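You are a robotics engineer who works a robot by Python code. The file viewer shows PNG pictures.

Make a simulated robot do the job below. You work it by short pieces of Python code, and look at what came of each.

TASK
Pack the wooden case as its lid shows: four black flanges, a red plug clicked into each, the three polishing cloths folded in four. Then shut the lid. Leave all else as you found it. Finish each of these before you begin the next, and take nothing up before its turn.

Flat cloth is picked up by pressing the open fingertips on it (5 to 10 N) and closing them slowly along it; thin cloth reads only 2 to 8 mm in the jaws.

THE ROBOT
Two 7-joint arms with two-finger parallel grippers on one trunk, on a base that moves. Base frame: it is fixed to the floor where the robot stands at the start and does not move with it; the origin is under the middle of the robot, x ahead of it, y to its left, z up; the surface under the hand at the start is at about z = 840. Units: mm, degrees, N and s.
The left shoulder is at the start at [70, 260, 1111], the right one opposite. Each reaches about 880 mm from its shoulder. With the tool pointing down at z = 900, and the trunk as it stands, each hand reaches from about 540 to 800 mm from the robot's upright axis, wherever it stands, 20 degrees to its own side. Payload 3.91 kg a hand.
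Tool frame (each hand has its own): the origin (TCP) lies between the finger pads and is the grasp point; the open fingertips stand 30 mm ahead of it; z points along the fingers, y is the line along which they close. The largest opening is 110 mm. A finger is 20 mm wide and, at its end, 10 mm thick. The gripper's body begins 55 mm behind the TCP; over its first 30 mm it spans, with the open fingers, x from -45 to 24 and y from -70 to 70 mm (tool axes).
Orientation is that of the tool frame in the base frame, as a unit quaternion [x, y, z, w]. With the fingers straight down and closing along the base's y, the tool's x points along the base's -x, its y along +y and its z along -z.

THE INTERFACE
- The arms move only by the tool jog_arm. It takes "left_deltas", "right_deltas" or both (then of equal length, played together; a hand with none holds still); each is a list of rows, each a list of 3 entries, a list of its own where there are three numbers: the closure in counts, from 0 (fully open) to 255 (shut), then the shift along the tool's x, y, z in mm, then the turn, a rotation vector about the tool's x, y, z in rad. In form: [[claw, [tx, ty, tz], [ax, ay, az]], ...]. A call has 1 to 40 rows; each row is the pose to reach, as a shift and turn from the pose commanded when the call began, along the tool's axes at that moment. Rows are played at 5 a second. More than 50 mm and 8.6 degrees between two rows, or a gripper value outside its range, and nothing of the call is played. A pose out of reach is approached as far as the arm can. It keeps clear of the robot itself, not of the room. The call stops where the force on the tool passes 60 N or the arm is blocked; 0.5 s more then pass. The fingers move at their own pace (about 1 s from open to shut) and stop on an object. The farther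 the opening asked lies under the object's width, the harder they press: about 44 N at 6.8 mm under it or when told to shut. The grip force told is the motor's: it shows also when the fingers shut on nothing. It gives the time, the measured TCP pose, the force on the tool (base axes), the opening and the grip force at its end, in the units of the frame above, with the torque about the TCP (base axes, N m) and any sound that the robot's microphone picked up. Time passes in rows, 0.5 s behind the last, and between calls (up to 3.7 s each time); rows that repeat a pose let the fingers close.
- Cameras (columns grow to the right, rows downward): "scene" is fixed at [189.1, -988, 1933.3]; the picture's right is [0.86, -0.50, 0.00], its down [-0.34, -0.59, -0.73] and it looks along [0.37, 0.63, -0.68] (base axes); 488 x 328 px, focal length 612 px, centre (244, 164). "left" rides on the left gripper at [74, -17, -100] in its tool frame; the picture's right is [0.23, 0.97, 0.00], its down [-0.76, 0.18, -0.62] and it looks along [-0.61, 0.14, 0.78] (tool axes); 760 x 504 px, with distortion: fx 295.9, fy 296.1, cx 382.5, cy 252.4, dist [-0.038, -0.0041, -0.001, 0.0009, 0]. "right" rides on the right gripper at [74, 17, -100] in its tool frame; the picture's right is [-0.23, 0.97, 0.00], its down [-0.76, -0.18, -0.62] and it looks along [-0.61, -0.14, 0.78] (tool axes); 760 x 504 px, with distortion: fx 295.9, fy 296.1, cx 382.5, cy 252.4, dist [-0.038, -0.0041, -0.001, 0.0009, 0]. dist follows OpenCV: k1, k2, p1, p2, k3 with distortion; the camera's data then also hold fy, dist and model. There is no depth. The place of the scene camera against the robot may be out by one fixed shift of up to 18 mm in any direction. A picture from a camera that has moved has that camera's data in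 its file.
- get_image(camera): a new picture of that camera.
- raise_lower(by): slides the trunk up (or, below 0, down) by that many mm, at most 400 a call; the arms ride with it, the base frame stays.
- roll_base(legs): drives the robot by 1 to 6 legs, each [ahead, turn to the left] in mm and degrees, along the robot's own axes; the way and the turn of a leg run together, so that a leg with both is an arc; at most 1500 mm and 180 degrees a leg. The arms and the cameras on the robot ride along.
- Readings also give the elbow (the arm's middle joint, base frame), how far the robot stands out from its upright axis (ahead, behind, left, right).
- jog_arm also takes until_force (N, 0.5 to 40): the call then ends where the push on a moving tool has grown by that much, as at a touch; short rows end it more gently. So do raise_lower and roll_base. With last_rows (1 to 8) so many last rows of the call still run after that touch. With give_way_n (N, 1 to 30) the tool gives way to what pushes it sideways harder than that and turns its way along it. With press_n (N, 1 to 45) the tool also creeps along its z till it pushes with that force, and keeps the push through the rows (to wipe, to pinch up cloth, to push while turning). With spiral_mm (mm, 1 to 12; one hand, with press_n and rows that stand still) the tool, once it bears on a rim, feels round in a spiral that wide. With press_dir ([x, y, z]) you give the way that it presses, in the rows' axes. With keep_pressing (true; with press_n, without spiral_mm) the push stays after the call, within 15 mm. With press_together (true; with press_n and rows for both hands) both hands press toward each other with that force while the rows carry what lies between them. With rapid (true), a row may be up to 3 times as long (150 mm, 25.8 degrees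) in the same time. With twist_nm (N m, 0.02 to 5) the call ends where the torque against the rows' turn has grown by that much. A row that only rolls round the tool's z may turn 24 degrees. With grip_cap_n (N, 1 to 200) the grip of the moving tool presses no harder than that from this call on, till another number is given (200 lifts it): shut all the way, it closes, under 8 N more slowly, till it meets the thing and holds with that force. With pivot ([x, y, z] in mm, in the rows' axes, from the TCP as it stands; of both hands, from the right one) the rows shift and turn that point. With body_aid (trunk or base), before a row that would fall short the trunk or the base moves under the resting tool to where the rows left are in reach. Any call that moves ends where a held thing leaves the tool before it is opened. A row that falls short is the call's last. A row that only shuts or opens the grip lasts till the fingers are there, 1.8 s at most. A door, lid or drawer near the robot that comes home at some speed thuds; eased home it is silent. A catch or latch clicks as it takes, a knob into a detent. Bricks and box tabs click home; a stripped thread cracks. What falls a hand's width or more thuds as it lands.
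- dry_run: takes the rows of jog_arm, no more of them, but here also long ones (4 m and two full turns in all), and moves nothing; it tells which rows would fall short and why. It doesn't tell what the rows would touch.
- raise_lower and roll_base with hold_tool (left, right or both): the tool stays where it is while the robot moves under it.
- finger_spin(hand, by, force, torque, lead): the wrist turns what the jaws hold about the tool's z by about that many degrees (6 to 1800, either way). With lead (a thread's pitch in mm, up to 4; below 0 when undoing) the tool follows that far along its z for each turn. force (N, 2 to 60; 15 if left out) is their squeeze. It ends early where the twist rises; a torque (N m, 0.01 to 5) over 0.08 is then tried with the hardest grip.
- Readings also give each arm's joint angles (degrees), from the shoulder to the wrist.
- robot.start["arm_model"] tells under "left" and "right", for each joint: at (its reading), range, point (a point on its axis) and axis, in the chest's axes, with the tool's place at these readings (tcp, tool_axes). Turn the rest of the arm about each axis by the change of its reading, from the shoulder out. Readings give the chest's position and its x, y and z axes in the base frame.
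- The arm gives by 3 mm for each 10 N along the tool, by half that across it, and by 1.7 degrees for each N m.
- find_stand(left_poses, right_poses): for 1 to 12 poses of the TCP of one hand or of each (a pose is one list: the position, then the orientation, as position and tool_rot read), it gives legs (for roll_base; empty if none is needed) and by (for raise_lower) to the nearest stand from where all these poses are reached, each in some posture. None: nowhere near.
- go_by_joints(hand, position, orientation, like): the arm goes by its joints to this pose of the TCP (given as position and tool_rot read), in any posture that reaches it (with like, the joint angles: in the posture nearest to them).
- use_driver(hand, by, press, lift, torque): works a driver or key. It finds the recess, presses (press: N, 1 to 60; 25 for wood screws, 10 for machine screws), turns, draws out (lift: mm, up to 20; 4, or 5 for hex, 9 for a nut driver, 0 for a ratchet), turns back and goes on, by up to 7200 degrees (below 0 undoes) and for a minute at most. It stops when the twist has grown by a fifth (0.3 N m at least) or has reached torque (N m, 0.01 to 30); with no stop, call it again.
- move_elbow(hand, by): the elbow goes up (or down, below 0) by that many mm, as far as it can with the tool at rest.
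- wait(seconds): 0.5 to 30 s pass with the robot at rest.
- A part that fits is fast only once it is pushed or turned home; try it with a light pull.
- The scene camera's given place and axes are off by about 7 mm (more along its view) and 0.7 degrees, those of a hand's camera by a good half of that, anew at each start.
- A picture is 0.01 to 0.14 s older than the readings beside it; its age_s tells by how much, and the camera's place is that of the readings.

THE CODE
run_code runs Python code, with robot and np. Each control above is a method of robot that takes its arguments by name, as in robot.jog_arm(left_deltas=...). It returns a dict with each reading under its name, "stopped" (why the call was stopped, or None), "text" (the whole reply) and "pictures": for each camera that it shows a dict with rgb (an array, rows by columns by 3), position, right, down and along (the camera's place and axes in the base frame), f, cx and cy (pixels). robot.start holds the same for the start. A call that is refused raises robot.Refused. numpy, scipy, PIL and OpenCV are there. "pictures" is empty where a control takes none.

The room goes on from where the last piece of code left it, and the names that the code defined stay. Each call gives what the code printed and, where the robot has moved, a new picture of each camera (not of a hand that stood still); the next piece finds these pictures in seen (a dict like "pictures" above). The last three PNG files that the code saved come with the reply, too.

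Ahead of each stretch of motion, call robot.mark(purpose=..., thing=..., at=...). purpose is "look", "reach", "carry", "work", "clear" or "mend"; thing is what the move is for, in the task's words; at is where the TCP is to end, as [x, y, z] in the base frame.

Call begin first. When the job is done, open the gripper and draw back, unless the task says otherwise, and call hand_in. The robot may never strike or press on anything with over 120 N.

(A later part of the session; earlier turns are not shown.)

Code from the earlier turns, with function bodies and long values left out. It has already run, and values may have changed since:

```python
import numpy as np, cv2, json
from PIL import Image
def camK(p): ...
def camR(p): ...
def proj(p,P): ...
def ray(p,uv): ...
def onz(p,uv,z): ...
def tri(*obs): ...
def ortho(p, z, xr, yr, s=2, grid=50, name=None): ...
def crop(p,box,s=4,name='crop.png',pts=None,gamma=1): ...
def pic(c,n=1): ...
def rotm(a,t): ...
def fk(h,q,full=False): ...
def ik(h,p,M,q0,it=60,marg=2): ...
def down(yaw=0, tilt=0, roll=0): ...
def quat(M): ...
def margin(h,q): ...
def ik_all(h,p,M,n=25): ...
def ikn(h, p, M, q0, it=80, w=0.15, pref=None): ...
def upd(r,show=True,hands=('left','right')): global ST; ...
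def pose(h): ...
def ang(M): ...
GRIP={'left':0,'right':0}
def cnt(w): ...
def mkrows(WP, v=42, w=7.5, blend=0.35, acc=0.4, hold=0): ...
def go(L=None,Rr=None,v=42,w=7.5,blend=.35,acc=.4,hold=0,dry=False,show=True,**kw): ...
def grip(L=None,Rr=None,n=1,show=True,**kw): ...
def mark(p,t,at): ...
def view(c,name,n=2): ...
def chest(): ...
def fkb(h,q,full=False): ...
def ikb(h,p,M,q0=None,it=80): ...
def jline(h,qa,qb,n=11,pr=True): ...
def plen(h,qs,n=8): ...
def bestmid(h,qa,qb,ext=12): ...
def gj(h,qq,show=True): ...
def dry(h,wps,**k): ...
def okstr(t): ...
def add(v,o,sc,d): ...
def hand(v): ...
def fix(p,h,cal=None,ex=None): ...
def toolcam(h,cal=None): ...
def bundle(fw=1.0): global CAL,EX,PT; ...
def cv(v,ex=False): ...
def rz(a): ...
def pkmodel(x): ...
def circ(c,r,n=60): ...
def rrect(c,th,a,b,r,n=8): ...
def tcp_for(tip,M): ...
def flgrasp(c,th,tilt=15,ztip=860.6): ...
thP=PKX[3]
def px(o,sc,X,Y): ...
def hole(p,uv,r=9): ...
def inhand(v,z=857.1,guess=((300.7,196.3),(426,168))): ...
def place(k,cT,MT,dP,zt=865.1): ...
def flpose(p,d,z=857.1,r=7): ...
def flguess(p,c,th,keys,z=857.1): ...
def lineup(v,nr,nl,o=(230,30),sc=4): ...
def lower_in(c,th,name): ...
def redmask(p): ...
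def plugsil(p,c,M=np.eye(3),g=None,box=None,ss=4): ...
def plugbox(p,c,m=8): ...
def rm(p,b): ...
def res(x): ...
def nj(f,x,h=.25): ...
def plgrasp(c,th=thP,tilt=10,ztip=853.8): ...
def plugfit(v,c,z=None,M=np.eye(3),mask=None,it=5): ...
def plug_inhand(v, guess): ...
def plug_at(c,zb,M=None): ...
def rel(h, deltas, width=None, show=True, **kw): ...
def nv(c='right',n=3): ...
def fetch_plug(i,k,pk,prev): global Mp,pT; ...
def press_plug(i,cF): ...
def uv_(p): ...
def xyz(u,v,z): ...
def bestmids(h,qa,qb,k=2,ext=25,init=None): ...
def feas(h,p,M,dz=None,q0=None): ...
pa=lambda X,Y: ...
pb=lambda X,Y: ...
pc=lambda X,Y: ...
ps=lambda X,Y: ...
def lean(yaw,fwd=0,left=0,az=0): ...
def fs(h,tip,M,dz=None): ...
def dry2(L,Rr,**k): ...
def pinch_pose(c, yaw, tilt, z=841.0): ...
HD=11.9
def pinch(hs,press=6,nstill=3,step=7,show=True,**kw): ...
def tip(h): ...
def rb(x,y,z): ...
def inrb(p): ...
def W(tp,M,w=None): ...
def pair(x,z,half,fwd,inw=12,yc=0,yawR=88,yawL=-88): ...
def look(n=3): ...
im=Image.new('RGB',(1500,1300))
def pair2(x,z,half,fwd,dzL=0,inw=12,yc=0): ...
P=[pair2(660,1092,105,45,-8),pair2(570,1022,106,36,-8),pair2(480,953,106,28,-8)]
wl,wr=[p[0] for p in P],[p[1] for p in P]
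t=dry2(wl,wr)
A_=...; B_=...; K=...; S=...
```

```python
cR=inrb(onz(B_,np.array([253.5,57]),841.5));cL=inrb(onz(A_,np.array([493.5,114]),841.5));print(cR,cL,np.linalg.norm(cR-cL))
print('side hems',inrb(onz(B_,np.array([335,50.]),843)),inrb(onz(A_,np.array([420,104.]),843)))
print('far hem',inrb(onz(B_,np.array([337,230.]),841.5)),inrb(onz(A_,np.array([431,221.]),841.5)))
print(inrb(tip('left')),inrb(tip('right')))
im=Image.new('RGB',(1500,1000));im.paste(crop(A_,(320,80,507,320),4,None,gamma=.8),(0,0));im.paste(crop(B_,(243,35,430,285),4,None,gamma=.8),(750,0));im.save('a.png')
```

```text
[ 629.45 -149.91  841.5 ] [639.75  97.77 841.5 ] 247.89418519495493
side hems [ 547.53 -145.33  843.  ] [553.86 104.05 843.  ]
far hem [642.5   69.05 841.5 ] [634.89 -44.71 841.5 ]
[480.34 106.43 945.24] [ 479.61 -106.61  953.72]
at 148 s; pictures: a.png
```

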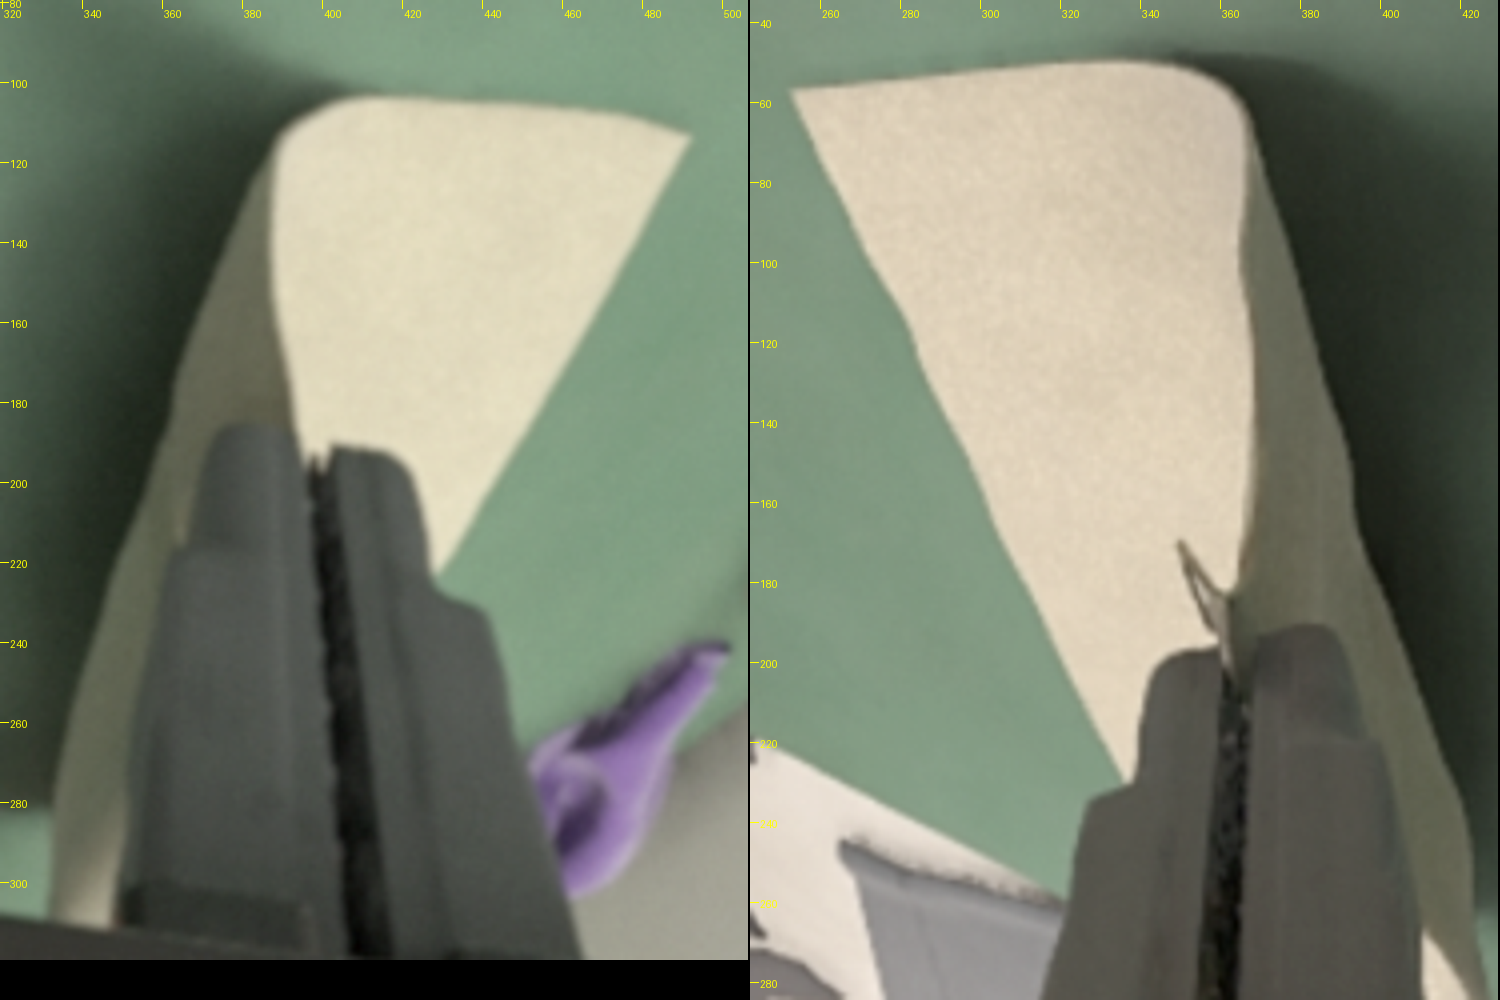

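```python
def two(l,r,fwd,inw=12,dy=0):
    return W(rb(*l),lean(-88+HD+dy,fwd,-inw,HD)),W(rb(*r),lean(88+HD+dy,fwd,inw,HD))
P=[two((525,96,940),(519,-118,944),22),two((580,90,903),(568,-124,903),14,dy=-2),two((616,88,850),(602,-126,850),8,dy=-2)]
wl,wr=[p[0] for p in P],[p[1] for p in P]
t=dry2(wl,wr);print(t)
if 'every' in t:
    mark('work','cream polishing cloth',(wl[-1][0]+wr[-1][0])/2)
    go(L=wl,Rr=wr,v=[20,20,16],blend=.45,acc=.3)
    K=look(2)
    A_,B_,S=[cv(k) for k in K]
    im=Image.new('RGB',(1500,1000));im.paste(crop(A_,(150,90,525,320),4,None,gamma=.8).crop((0,60,1500,560)),(0,0));im.paste(crop(B_,(250,90,625,320),4,None,gamma=.8).crop((0,60,1500,560)),(0,500));im.save('a.png')
```

```text
[7] every row is in reach
t 151.3 stopped: None ["left joints allow a turn about the tool's z of: [240.0, -250.0]", "right joints allow a turn about the tool's z of: [260.0, -240.0]"] chest [65.3, 6.8, 1411.6]
  left [644.3, 225.1, 878.6] ypr [-80.2, 12.0, 8.5] F [0.1, -0.9, 0.2] T [-0.02, -0.03, 0.01] w 1.9 g 43.8 q [62, 8, -91, 45, -53, -10, 30]
  right [677.6, 0.7, 878.5] ypr [99.6, 12.3, -7.1] F [-0.2, 1.2, 0.2] T [0.01, -0.05, 0.0] w 2.2 g 44.1 q [63, 14, -94, 54, -52, -10, 38]
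['L61', 'R62', 'S63']
at 151 s; pictures: scene, right, left, a.png
```

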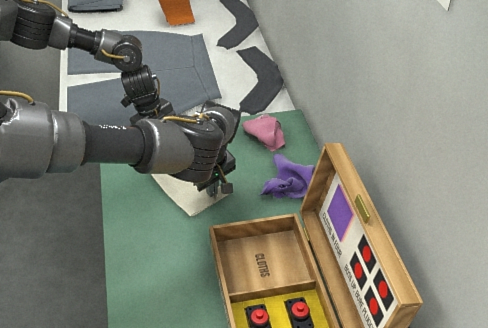

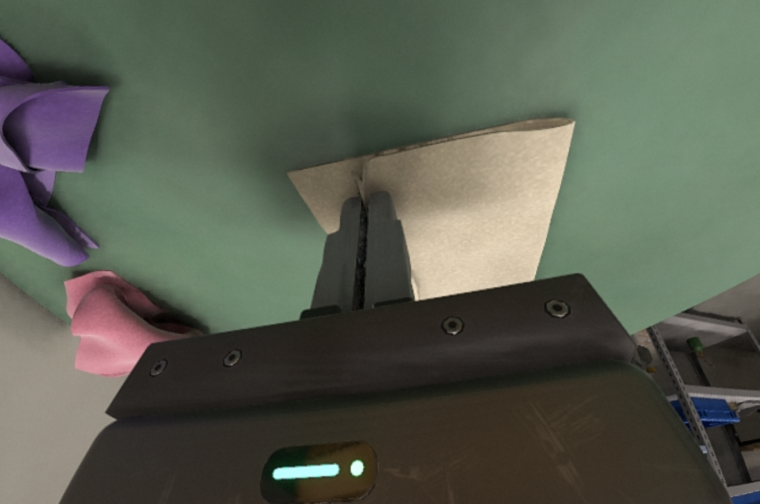

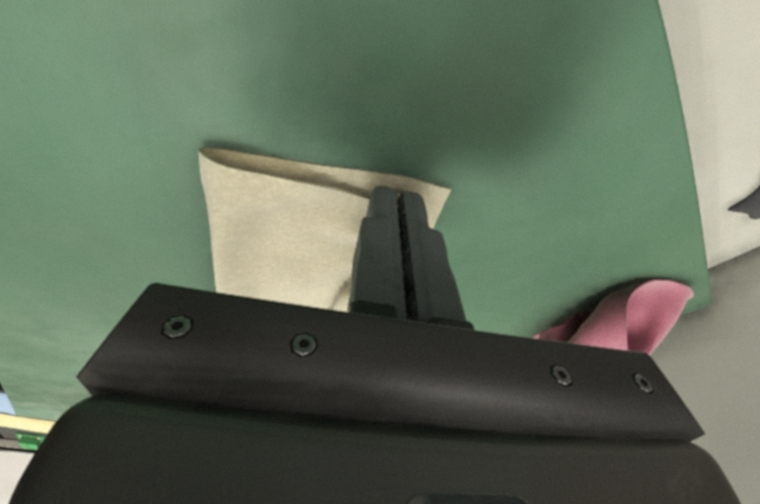

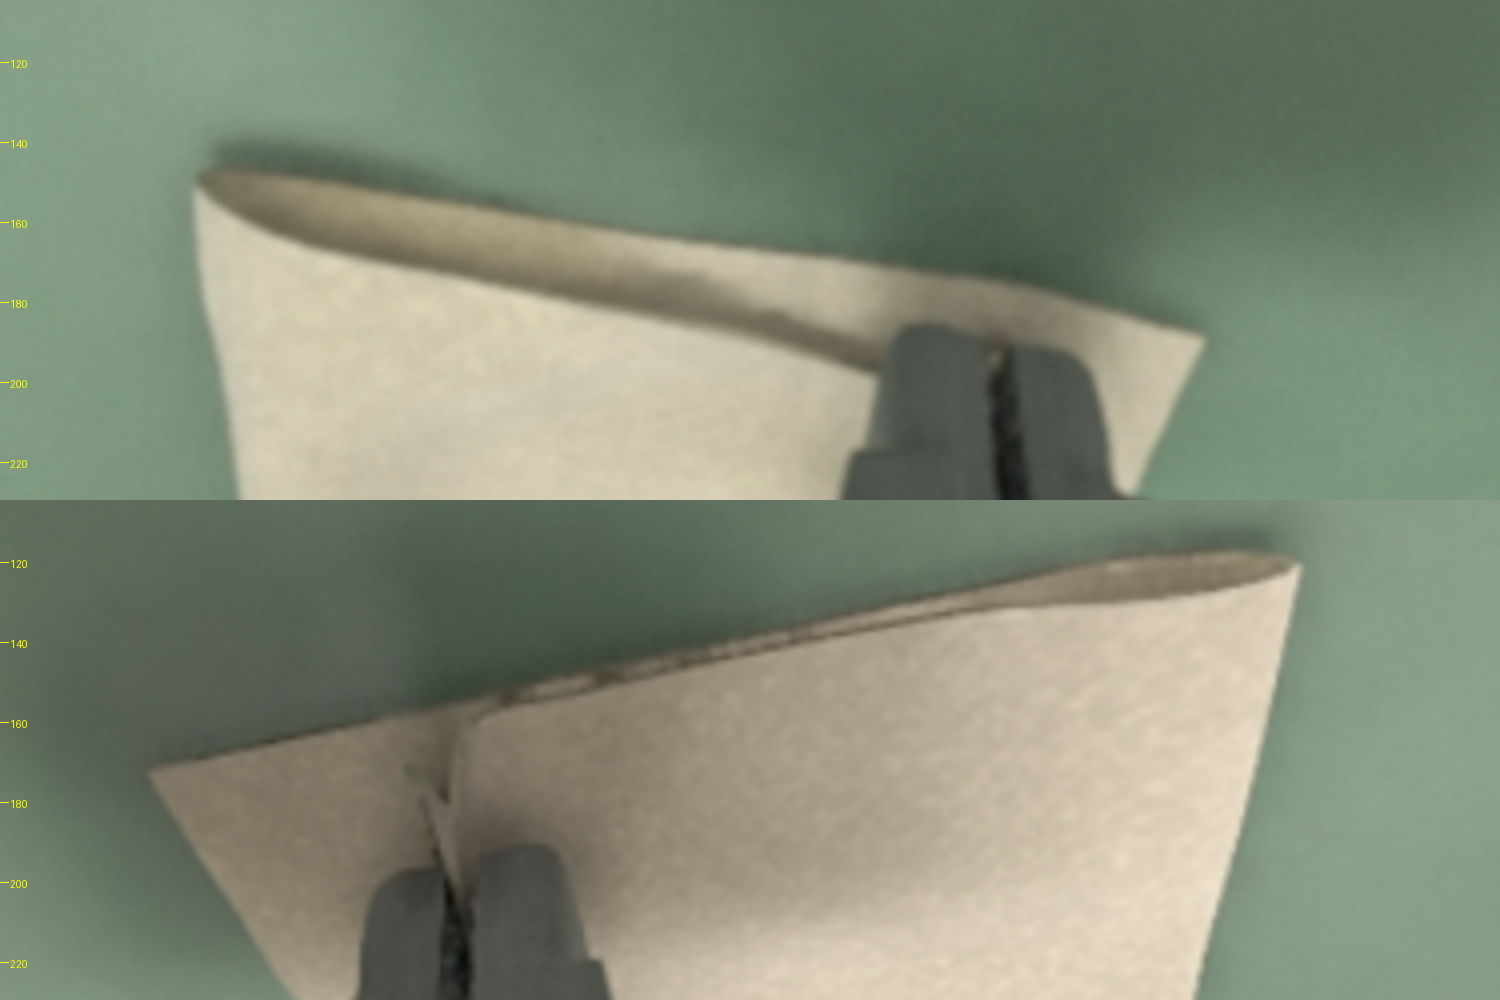

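```python
aR=inrb(onz(B_,np.array([575,121.]),846));aL=inrb(onz(A_,np.array([199,149.]),847));cR=inrb(onz(B_,np.array([287,172.]),841.5));cL=inrb(onz(A_,np.array([451,189.]),841.5))
print(aR,cR,np.linalg.norm(aR-cR),aL,cL,np.linalg.norm(aL-cL));print(inrb(tip('left')),inrb(tip('right')))
```

```text
[ 510.   -150.18  846.  ] [ 635.26 -153.19  841.5 ] 125.37592168849105 [533.66 104.66 847.  ] [642.9   95.11 841.5 ] 109.790370469544
[615.8   87.58 849.57] [ 601.77 -126.35  849.41]
at 151 s; pictures: none, as the robot has not moved
```

```python
def rortho(p,z,xr,yr,s=3,grid=50,name=None):
    # top view in the robot's own axes
    c,A=chest();q=dict(p);Rm=rz(-np.degrees(np.arctan2(A[1,0],A[0,0])));q['position']=inrb(p['position'])
    for k in('right','down','along'): q[k]=Rm@p[k]
    return ortho(q,z,xr,yr,s,grid,name)
im=Image.new('RGB',(1500,1440))
for i,p in enumerate((S,A_,B_)): im.paste(rortho(p,843,(480,660),(-190,140),2.6 if i else 2.6,25),(0,i*480))
im=im.crop((0,0,860,1440));im.save('a.png')
crop(S,(140,160,250,225),10,'b.png')
```

```text
at 151 s; pictures: a.png, b.png
```

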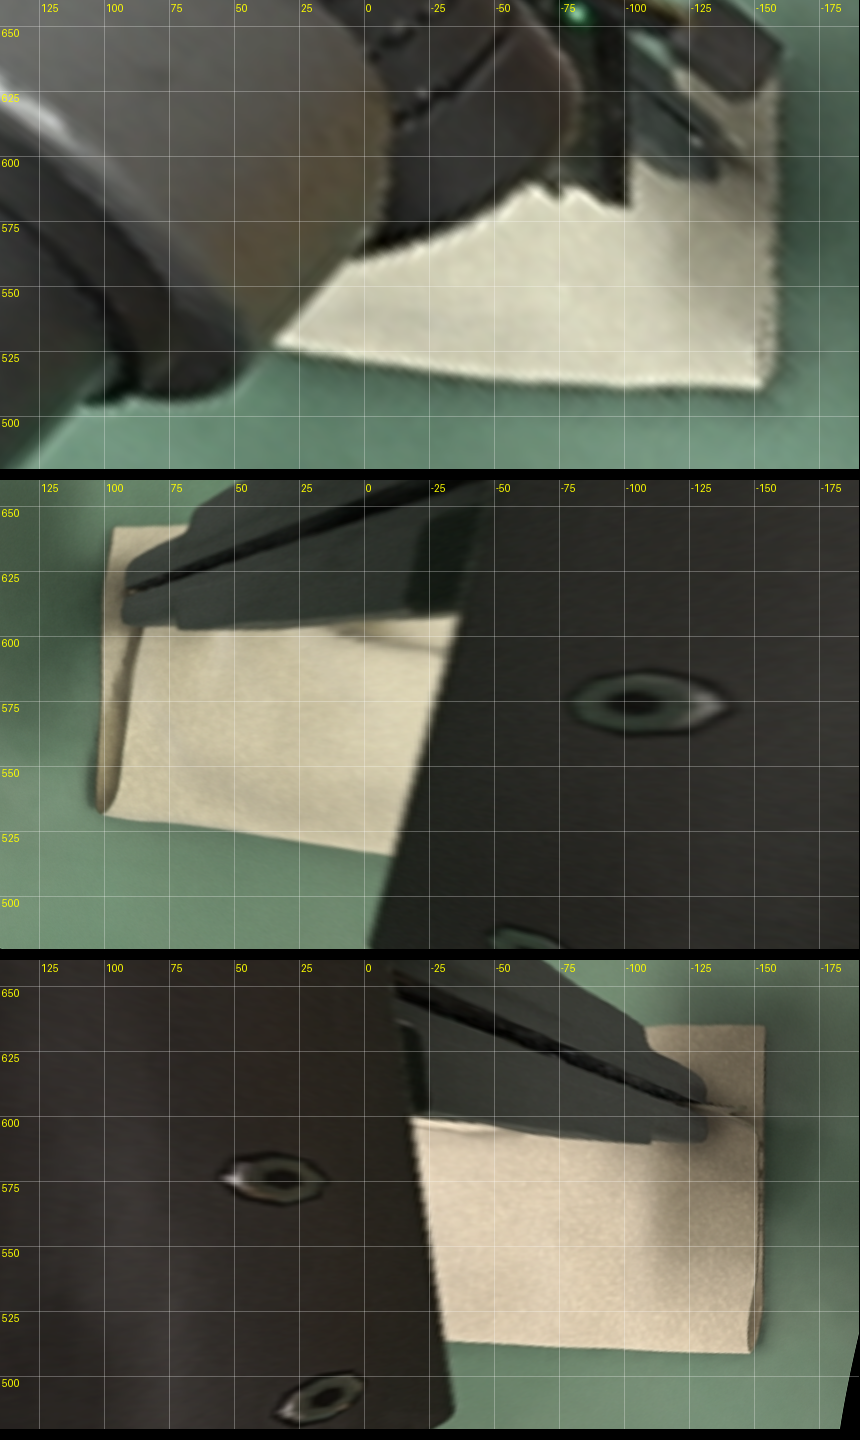

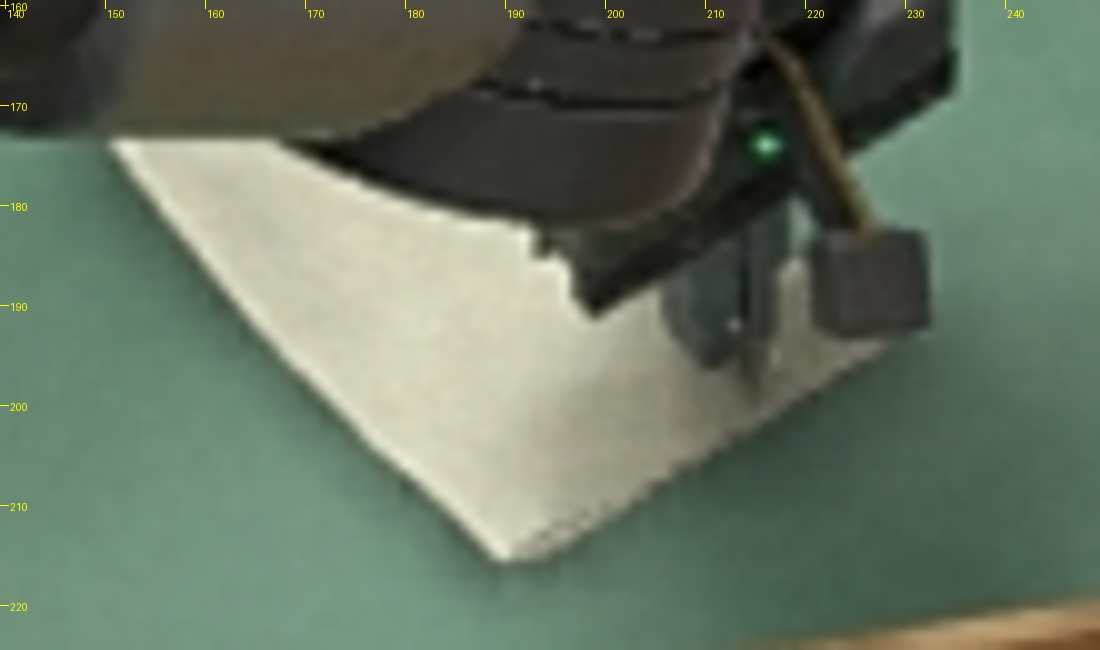

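```python
l,r=two((600,88,847),(604,-127,846.5),8,dy=-2)
mark('work','cream polishing cloth',(l[0]+r[0])/2)
go(L=[l],Rr=[r],v=8,show=False)
k1=nv('left',1)
print('apex',k1)
mark('clear','cream polishing cloth',(l[0]+r[0])/2+[0,0,70])
GRIP['left']=GRIP['right']=int(cnt(34))
upd(robot.jog_arm(left_deltas=[[c,[0,0,0],[0,0,0]] for c in (235,215,195,GRIP['left'])],right_deltas=[[c,[0,0,0],[0,0,0]] for c in (235,215,195,GRIP['right'])]))
K=look(1);A_,B_,S=[cv(k) for k in K]
im=Image.new('RGB',(1500,1500));im.paste(crop(A_,(150,90,525,320),4,None,gamma=.8).crop((0,60,1500,560)),(0,0));im.paste(crop(B_,(250,90,625,320),4,None,gamma=.8).crop((0,60,1500,560)),(0,500));im.paste(crop(cv(k1),(150,90,525,320),4,None,gamma=.8).crop((0,60,1500,560)),(0,1000));im.save('a.png')
```

```text
apex L64
t 154.8 stopped: None ["left joints allow a turn about the tool's z of: [240.0, -250.0]", "right joints allow a turn about the tool's z of: [260.0, -240.0]"] chest [64.9, 6.6, 1411.6]
  left [629.0, 221.8, 876.5] ypr [-79.6, 11.7, 8.1] F [0.2, 0.2, 0.5] T [-0.02, 0.04, 0.0] w 33.8 g 0.1 q [61, 10, -91, 51, -53, -13, 33]
  right [680.5, 0.3, 876.7] ypr [99.7, 12.1, -7.4] F [1.3, 0.3, 3.9] T [-0.05, 0.11, 0.0] w 34.0 g 0.1 q [62, 14, -94, 53, -51, -10, 37]
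['L65', 'R66', 'S67']
at 155 s; pictures: scene, right, left, a.png
```

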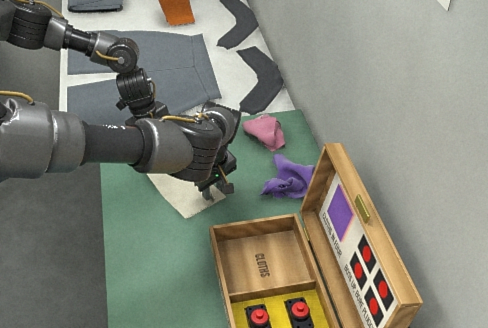

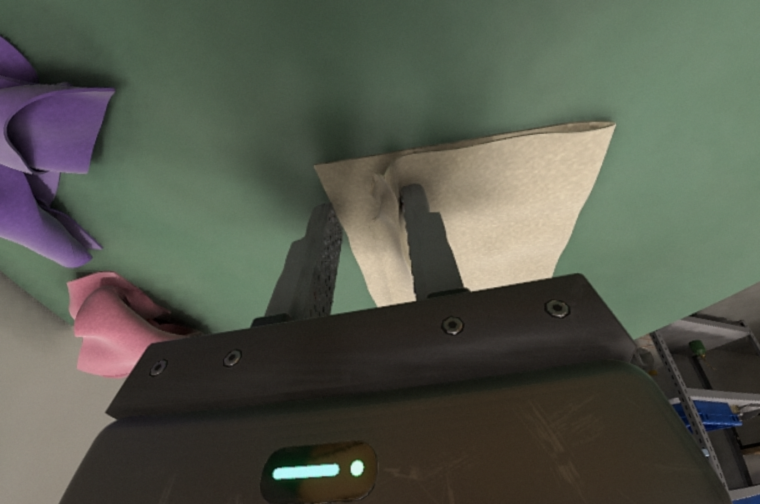

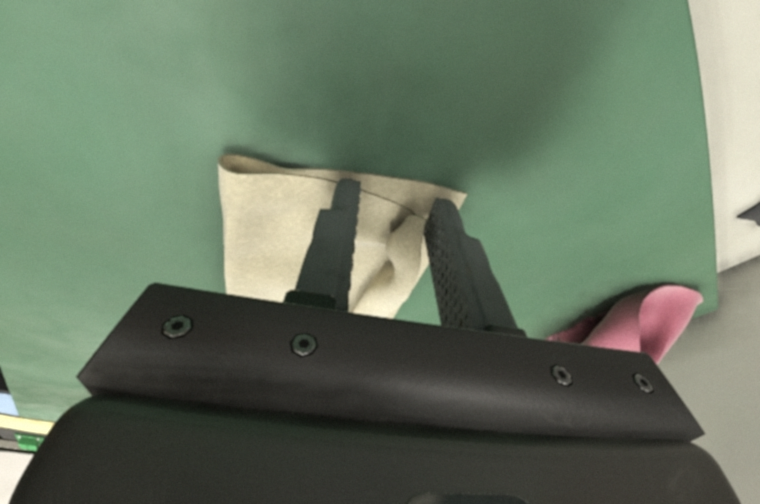

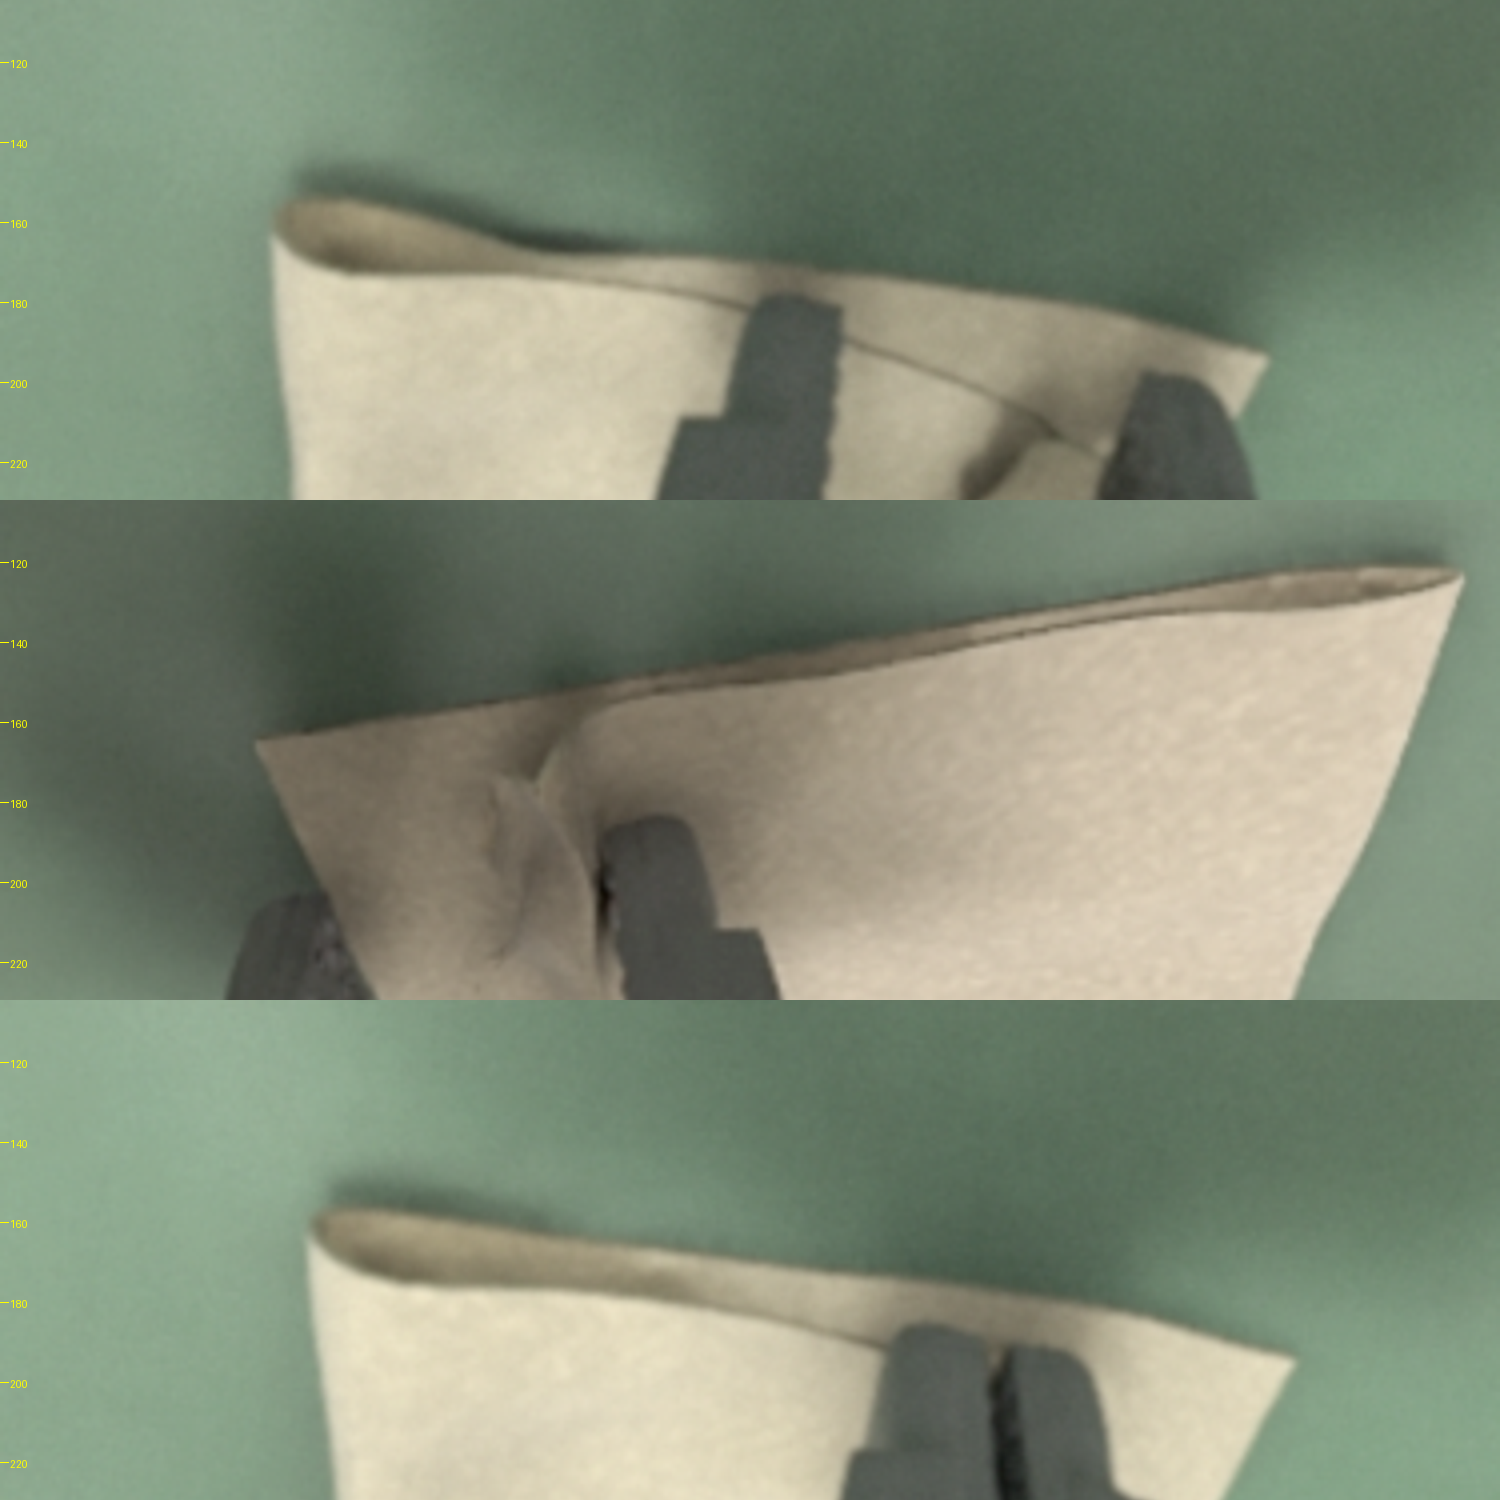

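```python
l,r=two((590,110,925),(600,-135,925),8,dy=-2)
l0,r0=two((600,88,870),(604,-127,870),8,dy=-2)
go(L=[l0,l],Rr=[r0,r],v=[20,30])
K=look(3);A_,B_,S=[cv(k) for k in K]
im=Image.new('RGB',(1500,1500));im.paste(crop(A_,(200,40,575,290),4,None,gamma=.9).crop((0,0,1500,750)),(0,0));im.paste(crop(B_,(220,40,595,290),4,None,gamma=.9).crop((0,0,1500,750)),(0,750));im.save('a.png')
im=Image.new('RGB',(1000,1100))
for i,p in enumerate((A_,B_)): im.paste(rortho(p,843,(480,660),(-190,140),3,25),(0,i*550))
im.save('b.png')
```

```text
t 156.5 stopped: None ["left joints allow a turn about the tool's z of: [250.0, -150.0]", "right joints allow a turn about the tool's z of: [150.0, -250.0]"] chest [65.4, 6.7, 1410.4]
  left [615.2, 242.4, 954.2] ypr [-79.6, 11.7, 8.1] F [0.2, 0.0, 0.0] T [-0.01, 0.03, 0.01] w 33.8 g 0.0 q [67, 18, -88, 71, -63, -16, 44]
  right [676.7, -9.2, 952.6] ypr [99.1, 12.7, -7.3] F [0.0, 0.2, -0.2] T [-0.02, 0.0, -0.02] w 34.3 g 0.2 q [69, 21, -91, 70, -60, -13, 47]
['L68', 'R69', 'S70']
at 157 s; pictures: scene, right, left, a.png, b.png
```

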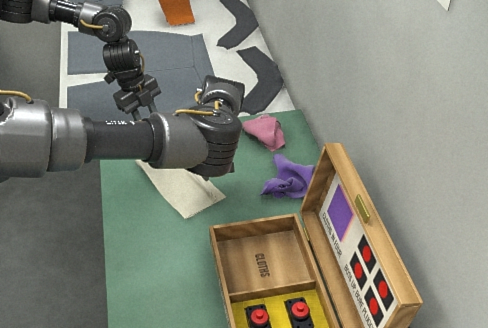

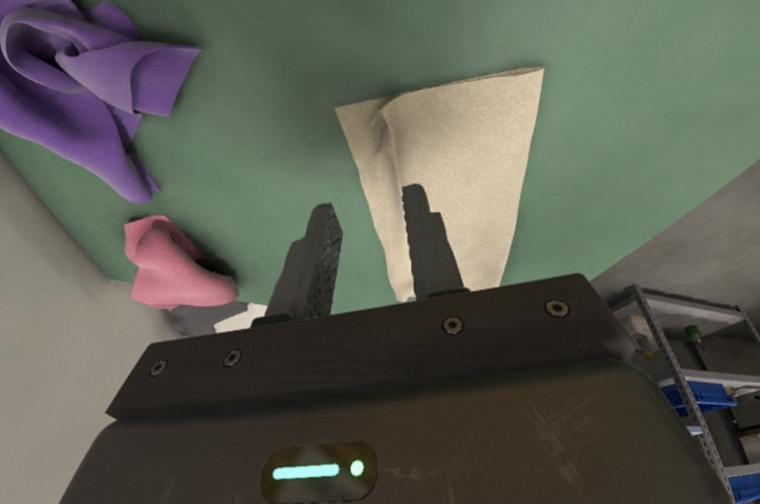

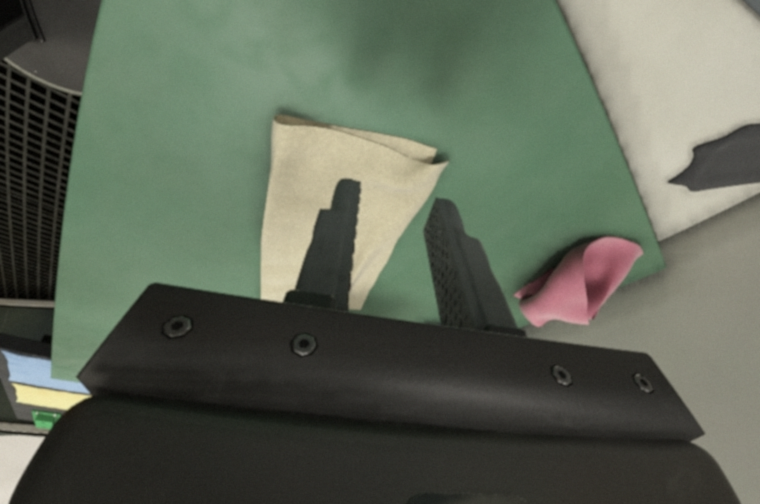

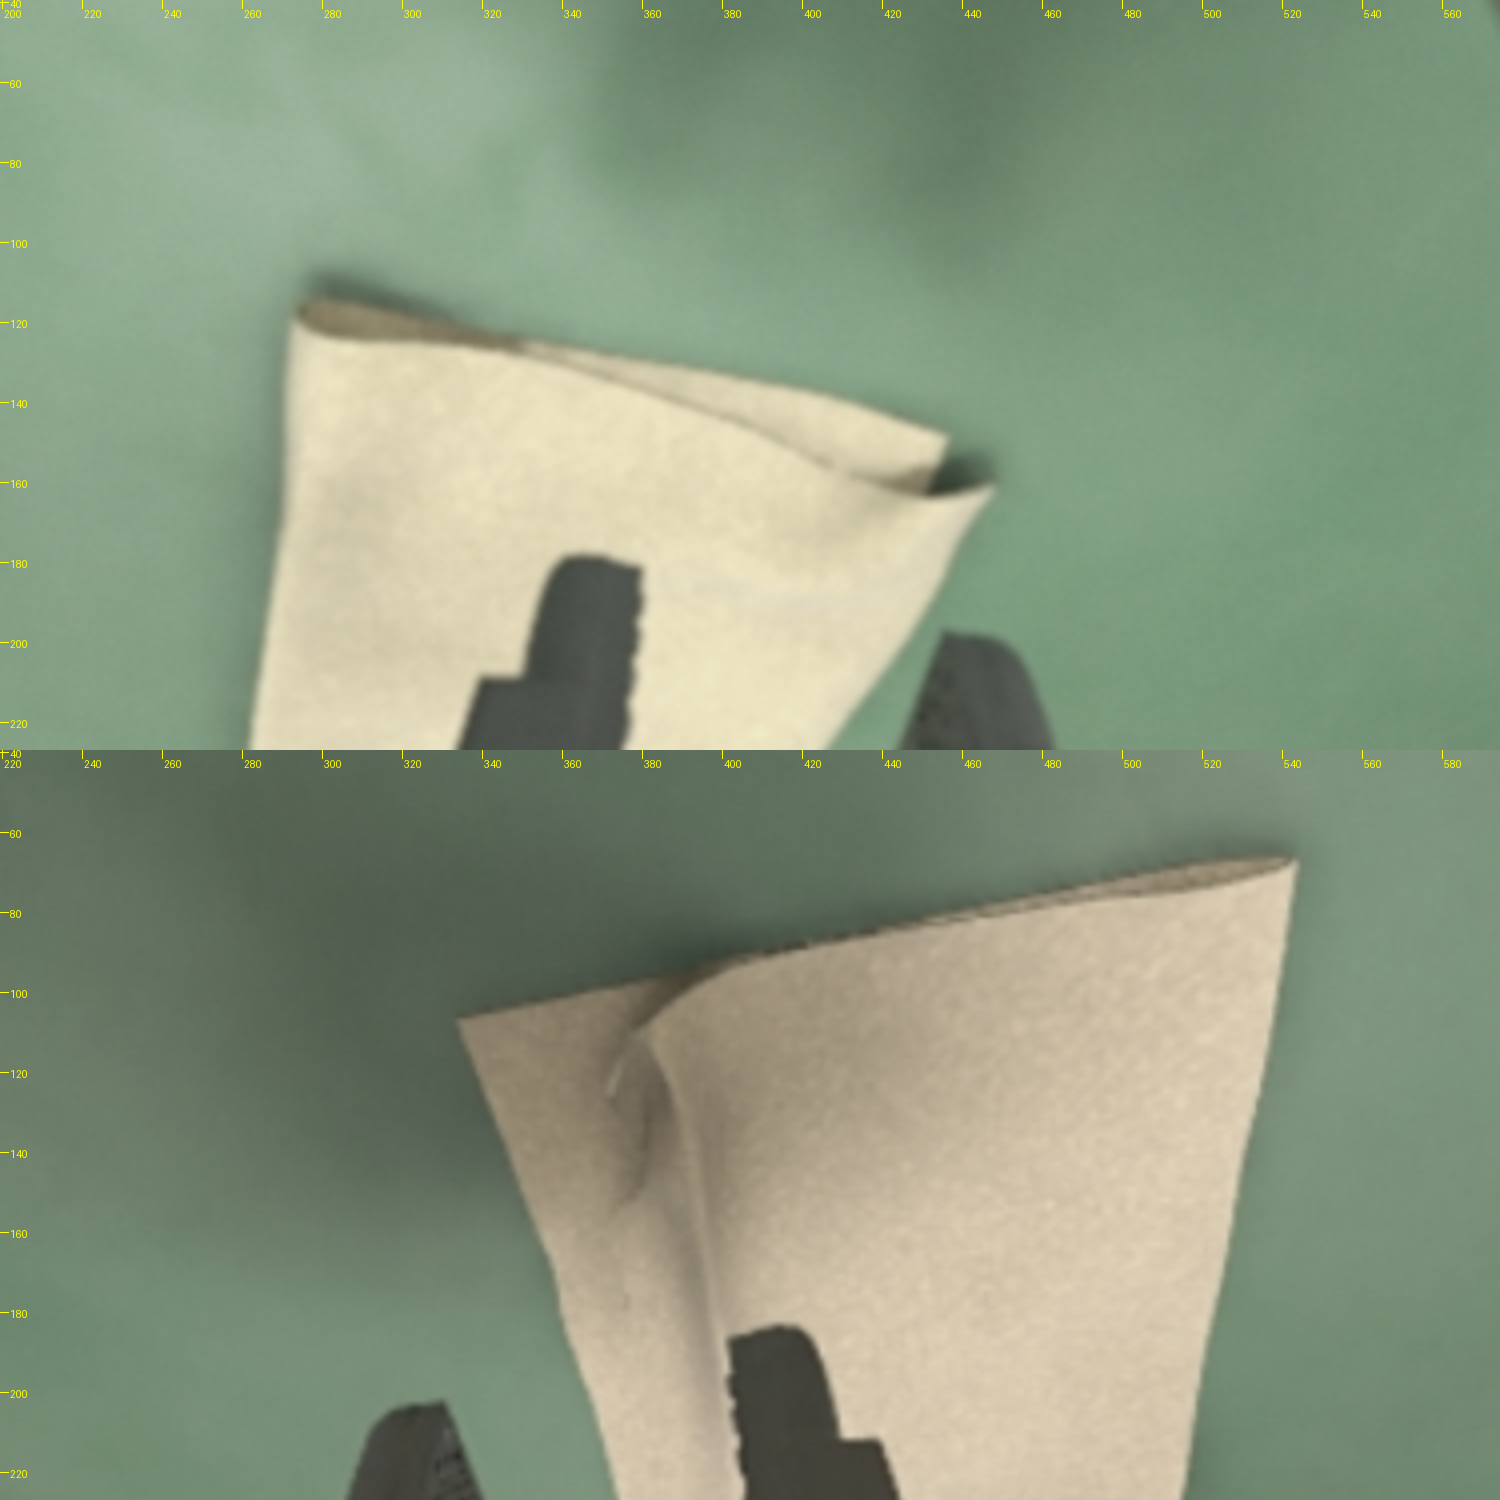

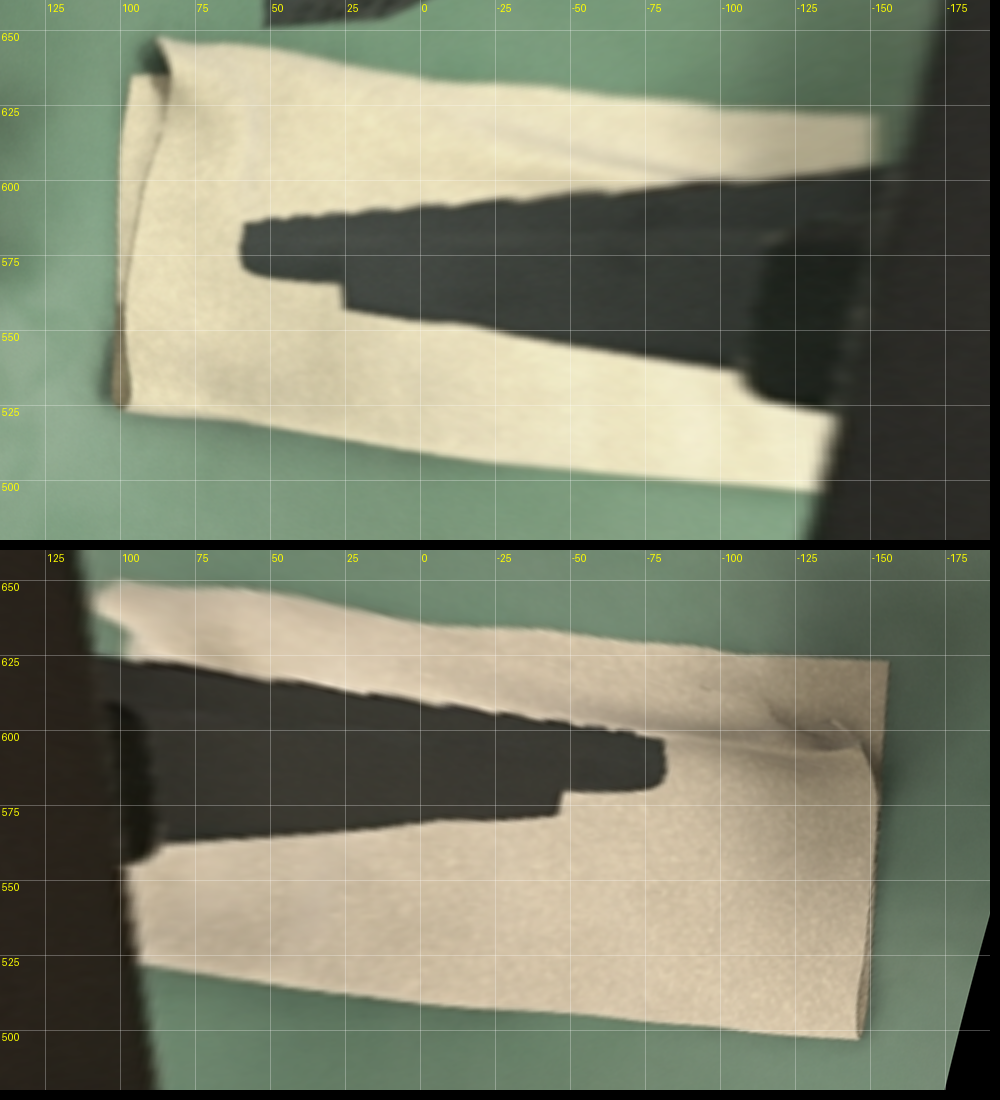

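```python
cS=rb(570,-26,0);yS=HD-5
gR,MgR=pinch_pose(cS+rz(yS)@[-7,0,0],yS,8,z=848)
lw=W(rb(600,175,960),lean(-80+HD,10,-20,HD))
wr=[(tcp_for(rb(580,-60,915),down(yS+25,10)),down(yS+25,10),46),(gR+[0,0,25],MgR),(gR,MgR)]
print(dry2([lw,lw,lw],wr))
M1=down(-5,22);M2=down(thP,22);M3=lean(thP,10,15,thP)
car=[W(rb(570,-30,990),M1),W(xyz(690,70,1025),M2),W(xyz(712,10,1005),M2),W(xyz(716,-5,962),M2),W(xyz(716,-85,858),M3)]
print(dry2(None,wr+car))
print('compartment',[uv_(onz(cv('R19'),np.array(q,float),848.6)) for q in ((672,231),(488,263),(505,74))])
```

```text
[16] every row is in reach
[31] every row is in reach
compartment [array([813.2,  56.7, 848.6]), array([ 812. , -105. ,  848.6]), array([ 645.1, -107.1,  848.6])]
at 157 s; pictures: scene
```

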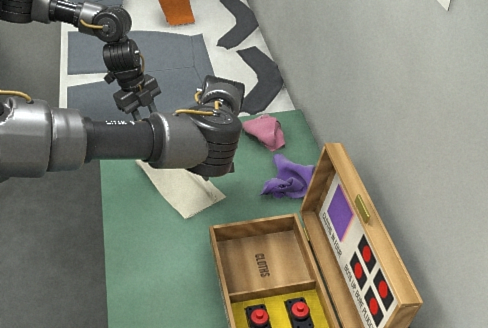

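```python
X,e=tri((cv('R11'),px((230,30),4,1035,832)),(cv('R12'),px((230,70),4,1068,783)),(cv('R23'),np.array([650,191.])),(cv('S1'),px((110,190),6,1226,538)));print('divider top, left edge',uv_(X),e)
mark('reach','cream polishing cloth',gR)
go(L=[lw,lw,lw],Rr=wr,v=[40,30,16])
K=look(2);A_,B_,S=[cv(k) for k in K]
im=Image.new('RGB',(1000,1100))
for i,p in enumerate((A_,B_)): im.paste(rortho(p,843,(480,660),(-190,140),3,25),(0,i*550))
im.save('b.png');print(inrb(tip('right')))
```

```text
divider top, left edge [ 809.4 -120.5  886. ] [1.1, 0.6, 0.3, 1.4]
t 160.5 stopped: None ["left joints allow a turn about the tool's z of: [250.0, -140.0]", "right joints allow a turn about the tool's z of: [140.0, -350.0]"] chest [65.2, 6.7, 1410.0]
  left [609.3, 310.6, 987.1] ypr [-71.1, 21.4, 6.5] F [0.2, 0.1, 0.2] T [-0.02, 0.03, 0.0] w 33.8 g 0.1 q [66, 31, -81, 77, -61, -10, 46]
  right [626.5, 98.9, 878.9] ypr [7.2, 7.9, -0.2] F [0.1, 0.0, -0.1] T [-0.01, 0.02, -0.01] w 45.4 g 0.0 q [57, -4, -78, 41, -64, -37, 127]
['L71', 'R72', 'S73']
[572.35 -26.23 849.19]
at 160 s; pictures: scene, right, left, b.png
```

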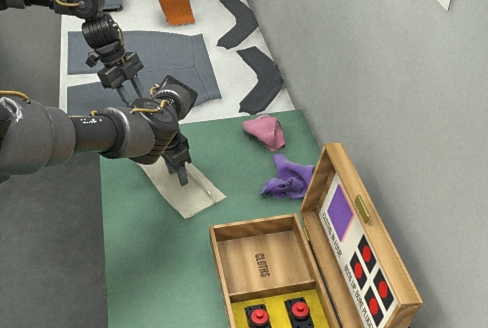

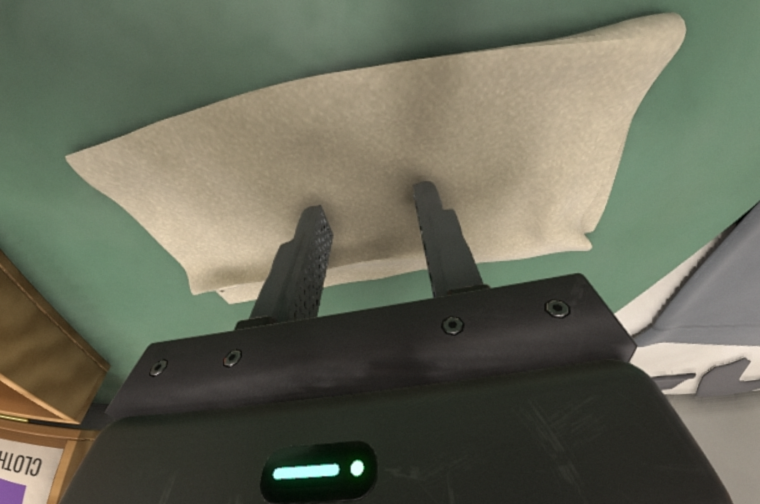

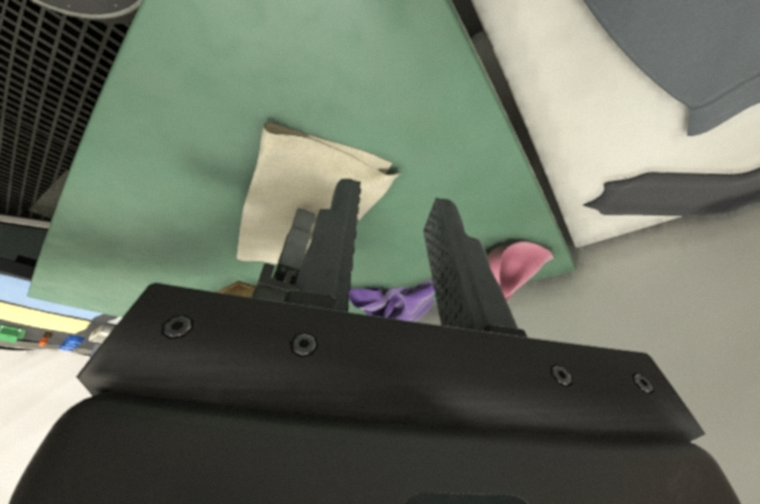

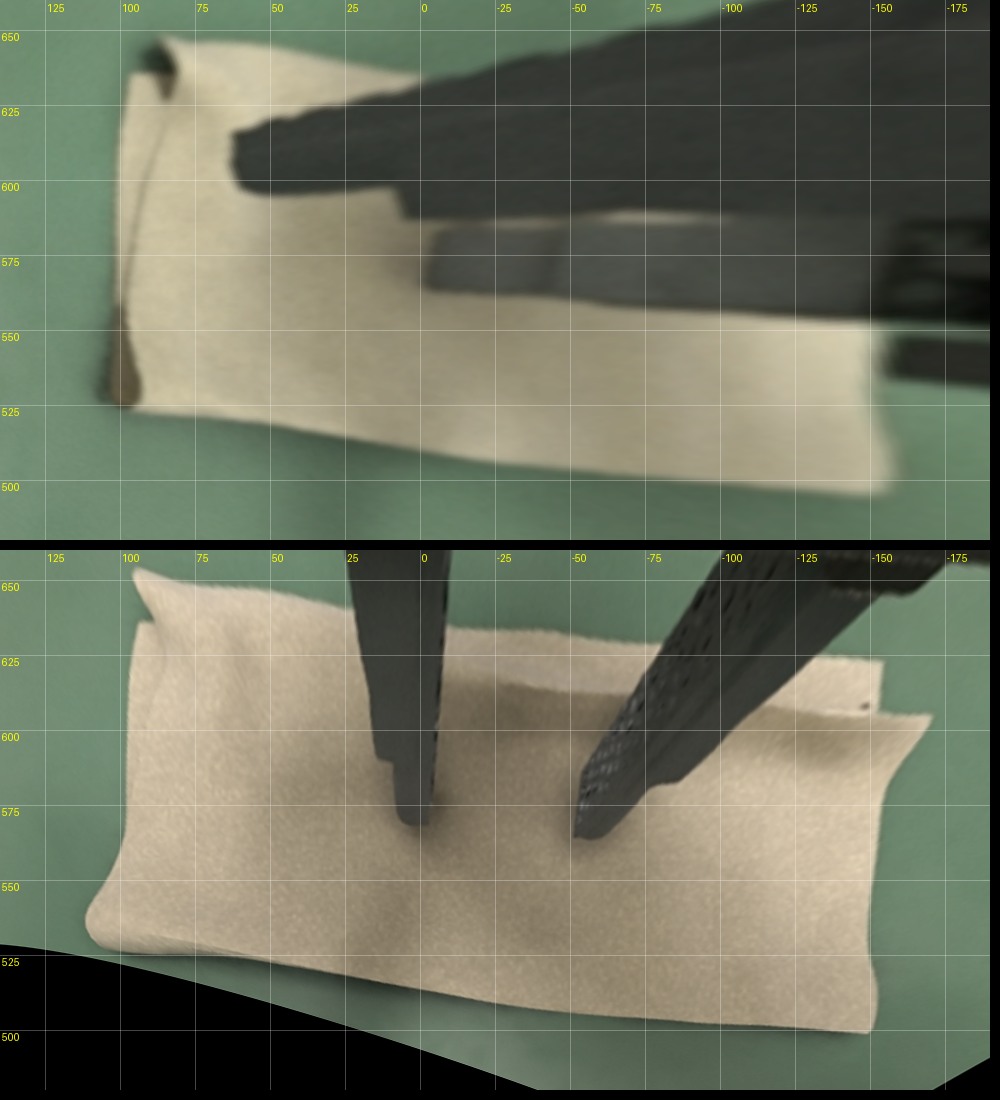

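```python
mark('work','cream polishing cloth',gR-[0,0,6])
rel('right',[(0,0,-3),(0,0,-5)],show=False)
pinch(['right'],7,nstill=3)
K=look(2);A_,B_,S=[cv(k) for k in K]
crop(A_,(220,100,420,290),5,'a.png')
```

```text
t 165.1 stopped: None ["right joints allow a turn about the tool's z of: [140.0, -340.0]"] chest [64.5, 6.6, 1410.1]
  right [627.0, 99.7, 873.1] ypr [7.3, 8.2, -0.2] F [0.0, 0.8, 7.1] T [-0.06, 0.0, -0.02] w 3.2 g 43.5 q [57, -5, -78, 39, -63, -36, 125]
['L74', 'R75', 'S76']
at 165 s; pictures: scene, right, a.png
```

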